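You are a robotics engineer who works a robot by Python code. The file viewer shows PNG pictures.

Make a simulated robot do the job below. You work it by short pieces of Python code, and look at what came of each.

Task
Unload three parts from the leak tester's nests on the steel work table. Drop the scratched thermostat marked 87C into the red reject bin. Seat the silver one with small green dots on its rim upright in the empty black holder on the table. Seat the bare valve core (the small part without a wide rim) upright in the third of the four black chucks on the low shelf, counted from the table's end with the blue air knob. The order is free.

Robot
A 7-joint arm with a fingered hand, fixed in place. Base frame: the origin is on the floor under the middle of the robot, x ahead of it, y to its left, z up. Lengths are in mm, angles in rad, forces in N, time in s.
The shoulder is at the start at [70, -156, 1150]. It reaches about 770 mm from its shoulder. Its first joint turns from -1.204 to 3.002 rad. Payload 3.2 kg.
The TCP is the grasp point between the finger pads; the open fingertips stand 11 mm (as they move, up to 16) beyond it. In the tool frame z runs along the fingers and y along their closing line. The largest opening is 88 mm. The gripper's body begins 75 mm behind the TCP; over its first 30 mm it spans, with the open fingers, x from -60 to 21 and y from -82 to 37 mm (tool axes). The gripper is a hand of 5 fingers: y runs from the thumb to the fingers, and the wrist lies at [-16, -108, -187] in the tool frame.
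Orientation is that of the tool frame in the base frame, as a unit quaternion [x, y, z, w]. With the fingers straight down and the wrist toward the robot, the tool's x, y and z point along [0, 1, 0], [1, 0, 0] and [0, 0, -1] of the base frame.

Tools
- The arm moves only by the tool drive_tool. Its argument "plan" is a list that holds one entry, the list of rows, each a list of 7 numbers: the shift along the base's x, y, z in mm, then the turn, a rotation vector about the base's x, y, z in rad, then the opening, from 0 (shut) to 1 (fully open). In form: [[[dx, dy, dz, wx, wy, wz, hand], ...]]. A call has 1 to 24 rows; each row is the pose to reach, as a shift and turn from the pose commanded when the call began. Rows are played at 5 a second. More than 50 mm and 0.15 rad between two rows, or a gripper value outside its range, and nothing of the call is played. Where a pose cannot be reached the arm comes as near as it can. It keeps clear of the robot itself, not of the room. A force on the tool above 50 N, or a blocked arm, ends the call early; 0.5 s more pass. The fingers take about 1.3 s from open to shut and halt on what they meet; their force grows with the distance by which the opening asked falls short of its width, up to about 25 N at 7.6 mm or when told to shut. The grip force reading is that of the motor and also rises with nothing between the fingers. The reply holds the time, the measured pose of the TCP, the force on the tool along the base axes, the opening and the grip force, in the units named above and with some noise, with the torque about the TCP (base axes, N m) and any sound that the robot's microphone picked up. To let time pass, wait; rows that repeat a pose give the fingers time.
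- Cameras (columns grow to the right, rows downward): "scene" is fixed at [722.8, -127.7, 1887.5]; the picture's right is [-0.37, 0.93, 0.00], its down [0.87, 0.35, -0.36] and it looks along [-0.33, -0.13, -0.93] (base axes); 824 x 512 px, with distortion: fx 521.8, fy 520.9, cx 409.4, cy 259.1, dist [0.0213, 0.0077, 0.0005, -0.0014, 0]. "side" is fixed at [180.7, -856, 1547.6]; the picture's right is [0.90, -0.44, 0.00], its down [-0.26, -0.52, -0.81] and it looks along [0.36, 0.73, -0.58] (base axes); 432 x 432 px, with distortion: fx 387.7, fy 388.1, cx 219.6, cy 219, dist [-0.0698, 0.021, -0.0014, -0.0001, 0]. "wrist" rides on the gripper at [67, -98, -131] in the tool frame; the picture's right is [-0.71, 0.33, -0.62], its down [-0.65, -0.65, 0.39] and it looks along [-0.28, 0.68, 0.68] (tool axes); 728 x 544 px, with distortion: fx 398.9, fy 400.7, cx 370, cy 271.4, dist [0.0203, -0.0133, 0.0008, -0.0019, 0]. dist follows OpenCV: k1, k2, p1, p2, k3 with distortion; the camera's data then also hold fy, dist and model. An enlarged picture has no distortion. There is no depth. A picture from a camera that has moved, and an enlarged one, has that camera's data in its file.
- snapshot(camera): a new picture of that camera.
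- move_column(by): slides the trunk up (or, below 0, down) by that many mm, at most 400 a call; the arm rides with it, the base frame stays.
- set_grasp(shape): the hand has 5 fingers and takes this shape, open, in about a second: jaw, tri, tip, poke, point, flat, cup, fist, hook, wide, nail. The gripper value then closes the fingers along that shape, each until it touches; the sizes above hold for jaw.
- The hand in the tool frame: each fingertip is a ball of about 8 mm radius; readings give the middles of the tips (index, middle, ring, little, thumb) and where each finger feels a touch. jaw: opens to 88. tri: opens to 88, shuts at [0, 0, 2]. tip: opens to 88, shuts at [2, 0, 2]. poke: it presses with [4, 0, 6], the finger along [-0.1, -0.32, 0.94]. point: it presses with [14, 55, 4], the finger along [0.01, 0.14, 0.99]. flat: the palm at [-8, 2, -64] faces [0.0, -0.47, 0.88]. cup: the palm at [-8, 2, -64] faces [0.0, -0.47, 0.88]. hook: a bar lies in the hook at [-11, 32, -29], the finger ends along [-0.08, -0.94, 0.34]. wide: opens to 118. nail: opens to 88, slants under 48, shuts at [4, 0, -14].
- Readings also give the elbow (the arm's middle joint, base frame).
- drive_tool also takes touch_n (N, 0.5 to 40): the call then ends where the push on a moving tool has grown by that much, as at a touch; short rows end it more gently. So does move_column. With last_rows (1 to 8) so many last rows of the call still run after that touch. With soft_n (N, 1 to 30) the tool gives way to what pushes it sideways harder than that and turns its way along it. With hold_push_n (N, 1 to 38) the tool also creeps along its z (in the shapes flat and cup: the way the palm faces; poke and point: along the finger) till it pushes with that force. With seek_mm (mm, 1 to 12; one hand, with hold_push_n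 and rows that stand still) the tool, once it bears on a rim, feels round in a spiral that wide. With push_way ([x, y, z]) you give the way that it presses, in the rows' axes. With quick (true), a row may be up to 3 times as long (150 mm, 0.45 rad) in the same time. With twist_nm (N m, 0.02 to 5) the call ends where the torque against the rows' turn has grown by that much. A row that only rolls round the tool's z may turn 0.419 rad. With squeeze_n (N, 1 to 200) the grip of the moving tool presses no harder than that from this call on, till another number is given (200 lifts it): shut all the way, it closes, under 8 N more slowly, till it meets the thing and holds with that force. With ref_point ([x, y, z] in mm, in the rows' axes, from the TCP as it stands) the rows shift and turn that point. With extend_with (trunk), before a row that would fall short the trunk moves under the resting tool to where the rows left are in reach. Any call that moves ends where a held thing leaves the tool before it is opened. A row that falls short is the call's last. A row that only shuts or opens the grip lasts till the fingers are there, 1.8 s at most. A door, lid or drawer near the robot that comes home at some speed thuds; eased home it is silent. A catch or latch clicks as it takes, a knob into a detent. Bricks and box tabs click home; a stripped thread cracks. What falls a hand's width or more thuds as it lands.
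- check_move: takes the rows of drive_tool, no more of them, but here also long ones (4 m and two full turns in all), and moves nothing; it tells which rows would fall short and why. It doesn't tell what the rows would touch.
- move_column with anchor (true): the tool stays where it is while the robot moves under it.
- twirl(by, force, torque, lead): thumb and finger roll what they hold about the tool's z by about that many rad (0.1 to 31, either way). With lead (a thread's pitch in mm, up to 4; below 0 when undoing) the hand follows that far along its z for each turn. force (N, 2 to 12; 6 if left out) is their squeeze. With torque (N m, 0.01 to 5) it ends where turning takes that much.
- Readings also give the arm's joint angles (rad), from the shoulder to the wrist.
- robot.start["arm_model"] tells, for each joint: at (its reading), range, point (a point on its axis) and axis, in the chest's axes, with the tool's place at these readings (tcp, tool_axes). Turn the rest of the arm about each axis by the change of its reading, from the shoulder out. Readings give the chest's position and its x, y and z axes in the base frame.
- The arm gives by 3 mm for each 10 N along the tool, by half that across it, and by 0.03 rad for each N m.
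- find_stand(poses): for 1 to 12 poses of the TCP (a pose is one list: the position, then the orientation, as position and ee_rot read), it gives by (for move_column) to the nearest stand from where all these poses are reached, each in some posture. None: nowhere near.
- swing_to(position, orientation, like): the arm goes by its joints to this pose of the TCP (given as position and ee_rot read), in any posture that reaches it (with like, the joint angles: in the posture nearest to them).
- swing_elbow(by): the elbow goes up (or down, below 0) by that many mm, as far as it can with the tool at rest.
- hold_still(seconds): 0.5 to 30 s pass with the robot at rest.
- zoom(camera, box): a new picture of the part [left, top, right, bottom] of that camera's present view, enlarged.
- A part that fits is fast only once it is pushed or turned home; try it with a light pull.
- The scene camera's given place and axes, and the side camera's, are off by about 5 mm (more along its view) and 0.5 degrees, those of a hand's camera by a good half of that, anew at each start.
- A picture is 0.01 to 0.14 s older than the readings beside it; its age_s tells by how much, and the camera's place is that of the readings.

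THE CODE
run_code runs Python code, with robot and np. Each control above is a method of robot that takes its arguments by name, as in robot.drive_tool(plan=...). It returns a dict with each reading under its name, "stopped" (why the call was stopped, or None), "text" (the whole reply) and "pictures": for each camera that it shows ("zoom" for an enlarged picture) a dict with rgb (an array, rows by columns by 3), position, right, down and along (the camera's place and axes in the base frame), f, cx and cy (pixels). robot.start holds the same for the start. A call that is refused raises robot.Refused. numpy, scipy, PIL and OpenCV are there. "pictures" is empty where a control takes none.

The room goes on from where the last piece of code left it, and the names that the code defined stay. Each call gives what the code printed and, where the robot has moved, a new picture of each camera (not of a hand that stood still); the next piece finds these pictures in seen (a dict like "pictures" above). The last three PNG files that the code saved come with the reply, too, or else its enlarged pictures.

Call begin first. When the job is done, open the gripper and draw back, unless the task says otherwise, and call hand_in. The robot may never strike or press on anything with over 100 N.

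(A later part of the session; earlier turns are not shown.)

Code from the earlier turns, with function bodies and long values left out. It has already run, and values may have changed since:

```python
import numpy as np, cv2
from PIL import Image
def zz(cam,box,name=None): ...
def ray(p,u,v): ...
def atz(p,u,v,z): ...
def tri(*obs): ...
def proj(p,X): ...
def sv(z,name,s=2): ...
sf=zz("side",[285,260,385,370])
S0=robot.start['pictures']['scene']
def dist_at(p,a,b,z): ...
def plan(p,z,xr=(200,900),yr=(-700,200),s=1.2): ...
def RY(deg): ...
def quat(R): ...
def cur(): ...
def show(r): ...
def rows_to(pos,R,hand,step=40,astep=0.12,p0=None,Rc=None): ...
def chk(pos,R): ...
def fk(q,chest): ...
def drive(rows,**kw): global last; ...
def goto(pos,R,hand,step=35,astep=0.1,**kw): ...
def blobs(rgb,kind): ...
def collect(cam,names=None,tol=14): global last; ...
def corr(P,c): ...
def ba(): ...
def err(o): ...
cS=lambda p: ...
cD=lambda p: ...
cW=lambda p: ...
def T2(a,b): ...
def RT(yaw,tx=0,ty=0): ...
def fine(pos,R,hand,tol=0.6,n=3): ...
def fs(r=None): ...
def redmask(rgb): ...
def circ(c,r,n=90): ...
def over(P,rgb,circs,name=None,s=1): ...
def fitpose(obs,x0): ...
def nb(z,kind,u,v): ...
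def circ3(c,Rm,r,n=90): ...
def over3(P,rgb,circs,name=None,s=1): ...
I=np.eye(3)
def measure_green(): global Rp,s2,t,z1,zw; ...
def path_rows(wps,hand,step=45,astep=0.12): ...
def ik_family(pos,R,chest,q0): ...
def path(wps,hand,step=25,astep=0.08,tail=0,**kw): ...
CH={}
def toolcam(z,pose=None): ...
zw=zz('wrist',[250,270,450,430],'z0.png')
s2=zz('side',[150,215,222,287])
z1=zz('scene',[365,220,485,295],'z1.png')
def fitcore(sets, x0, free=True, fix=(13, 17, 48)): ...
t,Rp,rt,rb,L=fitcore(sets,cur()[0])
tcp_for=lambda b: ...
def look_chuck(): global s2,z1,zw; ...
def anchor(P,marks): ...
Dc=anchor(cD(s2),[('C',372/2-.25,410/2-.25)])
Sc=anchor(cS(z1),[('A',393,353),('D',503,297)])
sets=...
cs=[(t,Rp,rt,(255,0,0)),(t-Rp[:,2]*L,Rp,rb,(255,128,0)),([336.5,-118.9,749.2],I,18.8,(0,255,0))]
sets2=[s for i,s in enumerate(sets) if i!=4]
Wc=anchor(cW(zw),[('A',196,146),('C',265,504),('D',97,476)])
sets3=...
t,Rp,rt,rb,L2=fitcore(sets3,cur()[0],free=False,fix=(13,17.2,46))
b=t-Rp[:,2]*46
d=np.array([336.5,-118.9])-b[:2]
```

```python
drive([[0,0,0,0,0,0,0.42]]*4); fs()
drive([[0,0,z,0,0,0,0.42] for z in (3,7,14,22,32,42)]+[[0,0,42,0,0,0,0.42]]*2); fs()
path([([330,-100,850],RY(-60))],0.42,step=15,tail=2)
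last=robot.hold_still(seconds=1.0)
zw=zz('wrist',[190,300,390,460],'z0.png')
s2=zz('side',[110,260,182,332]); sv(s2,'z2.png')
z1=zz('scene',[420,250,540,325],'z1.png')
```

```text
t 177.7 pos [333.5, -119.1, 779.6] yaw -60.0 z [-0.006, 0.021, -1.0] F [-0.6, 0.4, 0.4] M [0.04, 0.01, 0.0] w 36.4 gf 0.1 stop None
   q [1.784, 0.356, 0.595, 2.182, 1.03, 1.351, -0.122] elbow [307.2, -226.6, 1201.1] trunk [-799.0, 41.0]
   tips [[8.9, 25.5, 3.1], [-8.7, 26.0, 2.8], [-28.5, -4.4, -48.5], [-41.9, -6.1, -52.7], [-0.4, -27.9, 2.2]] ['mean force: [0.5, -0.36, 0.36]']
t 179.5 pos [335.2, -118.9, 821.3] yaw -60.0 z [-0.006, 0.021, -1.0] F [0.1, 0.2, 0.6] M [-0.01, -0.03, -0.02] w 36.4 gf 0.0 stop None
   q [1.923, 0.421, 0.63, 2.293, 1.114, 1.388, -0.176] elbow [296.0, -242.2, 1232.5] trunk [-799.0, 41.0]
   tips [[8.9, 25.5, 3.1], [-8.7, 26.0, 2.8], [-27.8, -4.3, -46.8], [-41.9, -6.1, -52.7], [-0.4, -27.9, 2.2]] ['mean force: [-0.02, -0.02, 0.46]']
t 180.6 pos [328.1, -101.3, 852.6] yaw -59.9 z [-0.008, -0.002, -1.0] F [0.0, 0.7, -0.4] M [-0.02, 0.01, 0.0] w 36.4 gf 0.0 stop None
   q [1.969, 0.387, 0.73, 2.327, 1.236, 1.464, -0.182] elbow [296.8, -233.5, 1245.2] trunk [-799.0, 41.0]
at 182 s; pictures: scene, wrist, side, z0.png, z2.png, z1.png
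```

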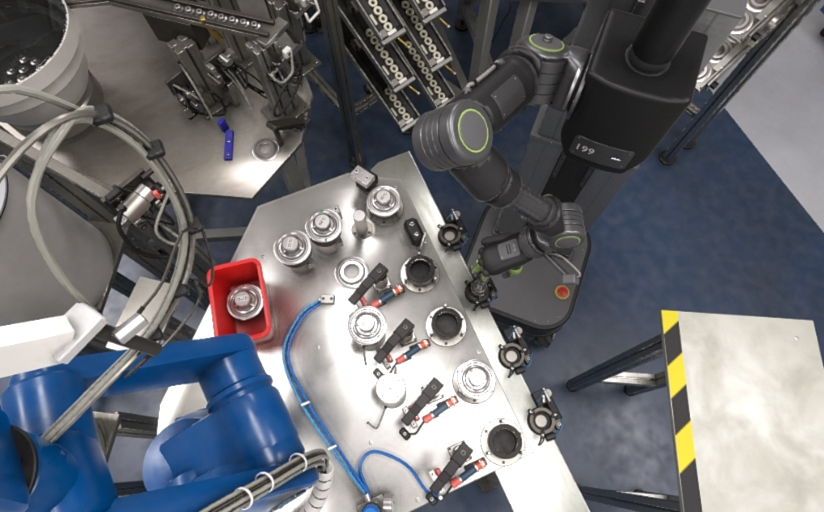

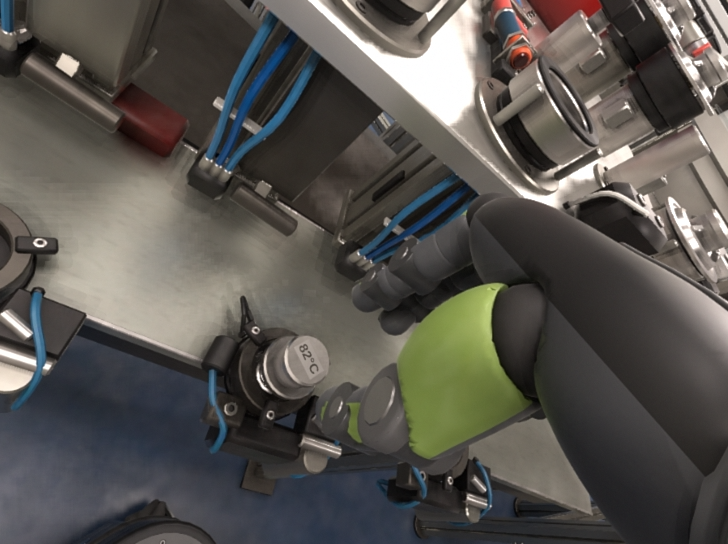

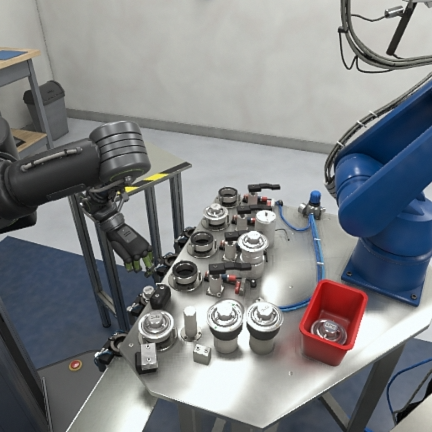

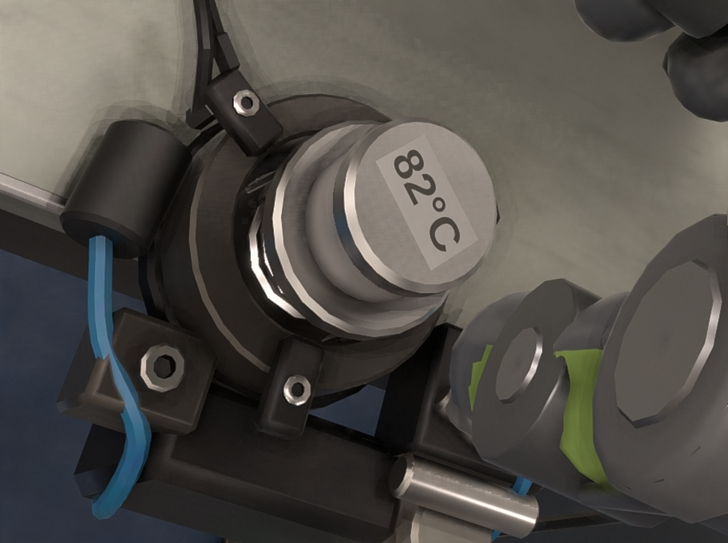

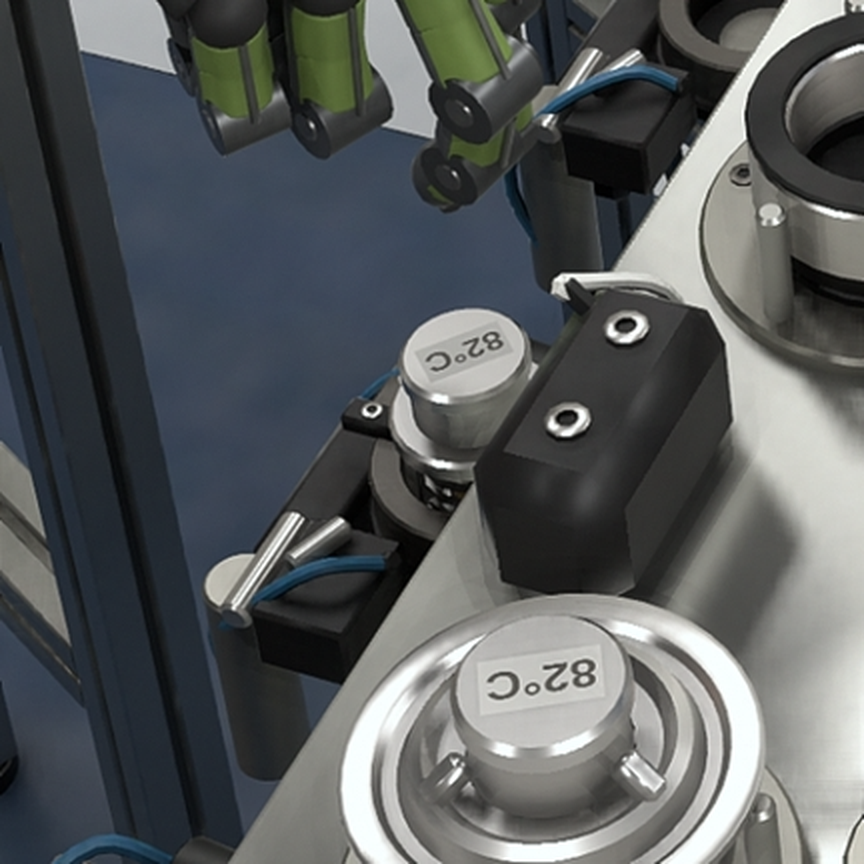

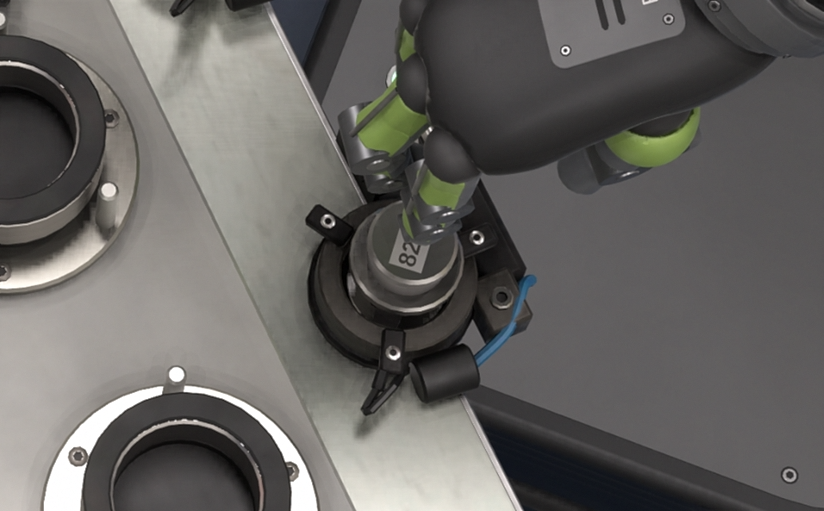

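```python
Wc=anchor(cW(zw),[('A',246,102),('C',297,389),('D',161,367)])
print('core top',tri((Wc,425,202),(Dc,465/2,351/2),(Sc,412,243)))
path([([345,-85,930],RY(-60)),([370,-70,1040],RY(-55))],0.42,step=25)
path([([400,40,1160],RY(-25))],1.0,step=30,tail=3)
last=robot.hold_still(seconds=2.0); show(last)
Sn=robot.snapshot(camera='scene')['pictures']['scene']
a=cv2.resize(S0['rgb'][140:512,180:600],None,fx=2,fy=2,interpolation=cv2.INTER_CUBIC); b=cv2.resize(Sn['rgb'][140:512,180:600],None,fx=2,fy=2,interpolation=cv2.INTER_CUBIC)
Image.fromarray(np.hstack([a,b])).save('z0.png')
zf2=zz("scene",[170,250,330,355]); sf2=zz("side",[285,260,385,370])
print('bin shift',atz(cD(sf2),350/2,151/2,977)-atz(cD(sf),350/2,125/2,977),atz(cD(sf2),530/2,697/2,977)-atz(cD(sf),535/2,661/2,977))
z1=zz('scene',[200,170,520,370],'z1.png')
s2=zz('side',[90,170,380,410]); sv(s2,'z2.png')
```

```text
anchor [[ 0.9  0.5 -0.2]
 [ 0.9  0.3 -0.2]
 [ 0.8  0.1 -0.1]]
core top (array([ 335.4, -118. ,  782. ]), [0.7, 0.5, 0.7])
t 184.0 pos [370.8, -68.6, 1037.6] yaw -55.2 z [0.003, 0.003, -1.0] F [-0.4, 0.9, -1.4] M [0.0, -0.02, 0.0] w 36.4 gf 0.1 stop None
   q [2.351, 0.581, 1.108, 2.281, 1.672, 1.698, -0.675] elbow [240.2, -272.6, 1321.7] trunk [-799.0, 41.0]
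t 186.0 pos [400.8, 40.9, 1159.5] yaw -24.7 z [0.006, 0.002, -1.0] F [1.0, -0.3, -0.9] M [-0.01, -0.02, -0.03] w 88.1 gf 0.1 stop None
   q [2.424, 0.396, 1.395, 1.929, 1.74, 1.674, -1.292] elbow [230.5, -227.8, 1348.2] trunk [-799.0, 41.0]
t 188.0 pos [400.8, 41.1, 1159.3] yaw -24.7 z [0.006, 0.002, -1.0] F [0.1, -0.1, 1.5] M [0.0, -0.03, -0.02] w 88.1 gf 0.2 stop None
   q [2.424, 0.396, 1.395, 1.93, 1.74, 1.674, -1.29] elbow [230.5, -227.8, 1348.2] trunk [-799.0, 41.0]
bin shift [-6.4 -7.9  0. ] [-7.5 -6.8  0. ]
at 188 s; pictures: scene, wrist, side, z0.png, z1.png, z2.png
```

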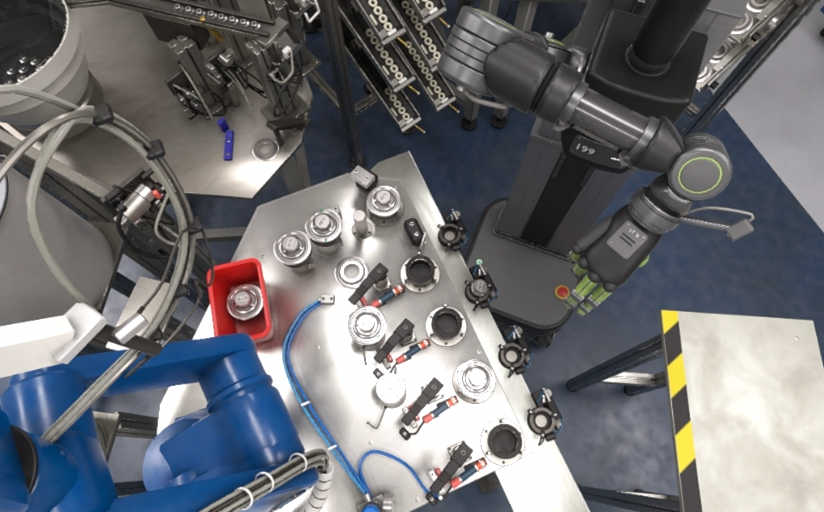

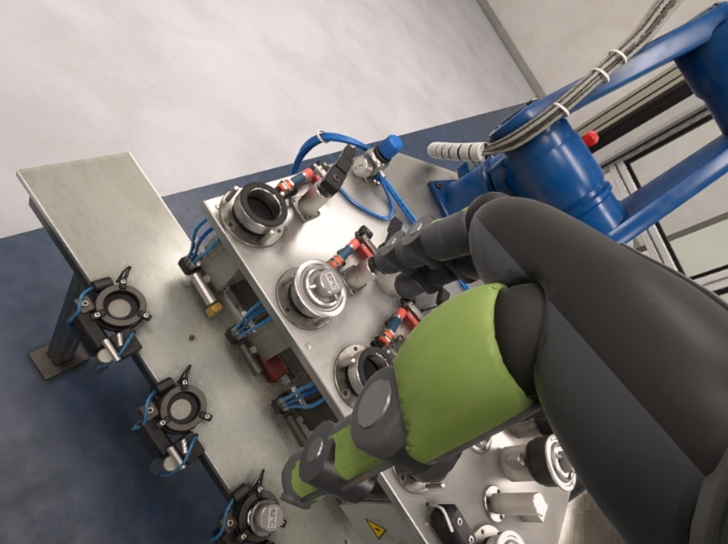

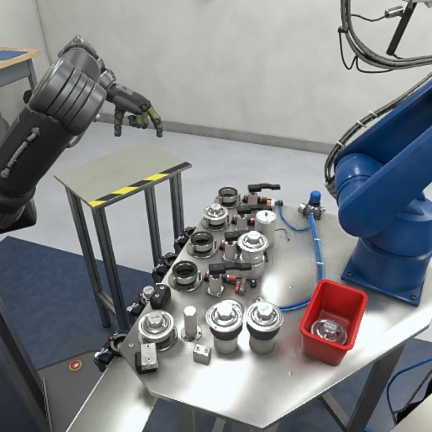

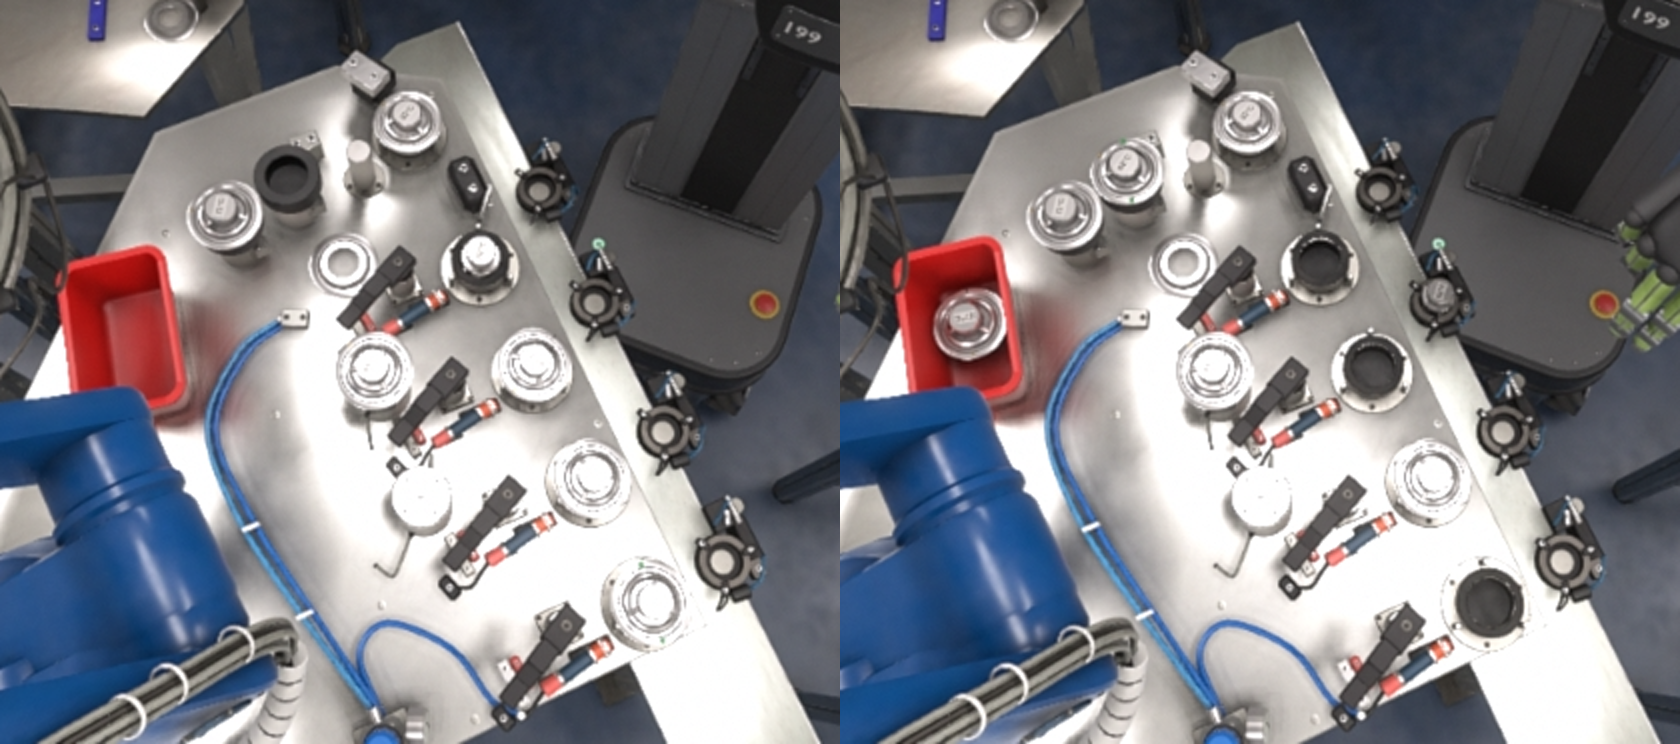

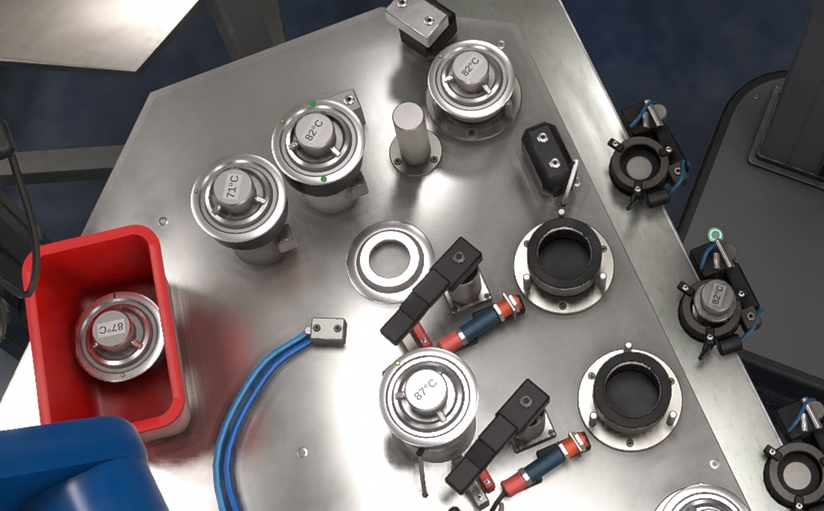

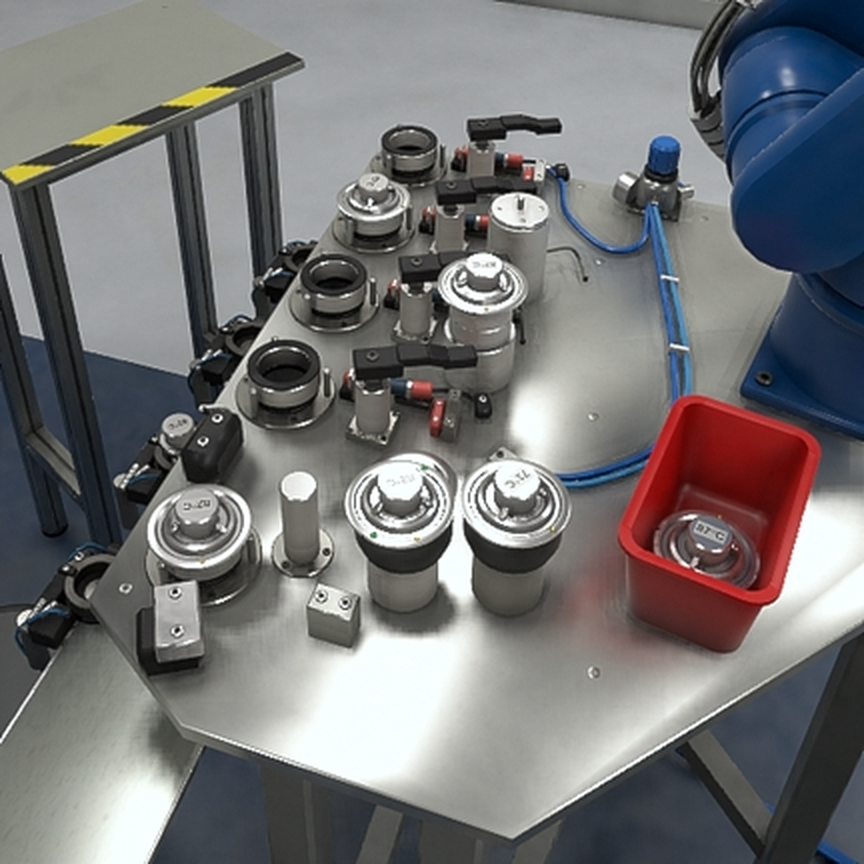

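Request:
hand_in()

```text
Handed in.
```

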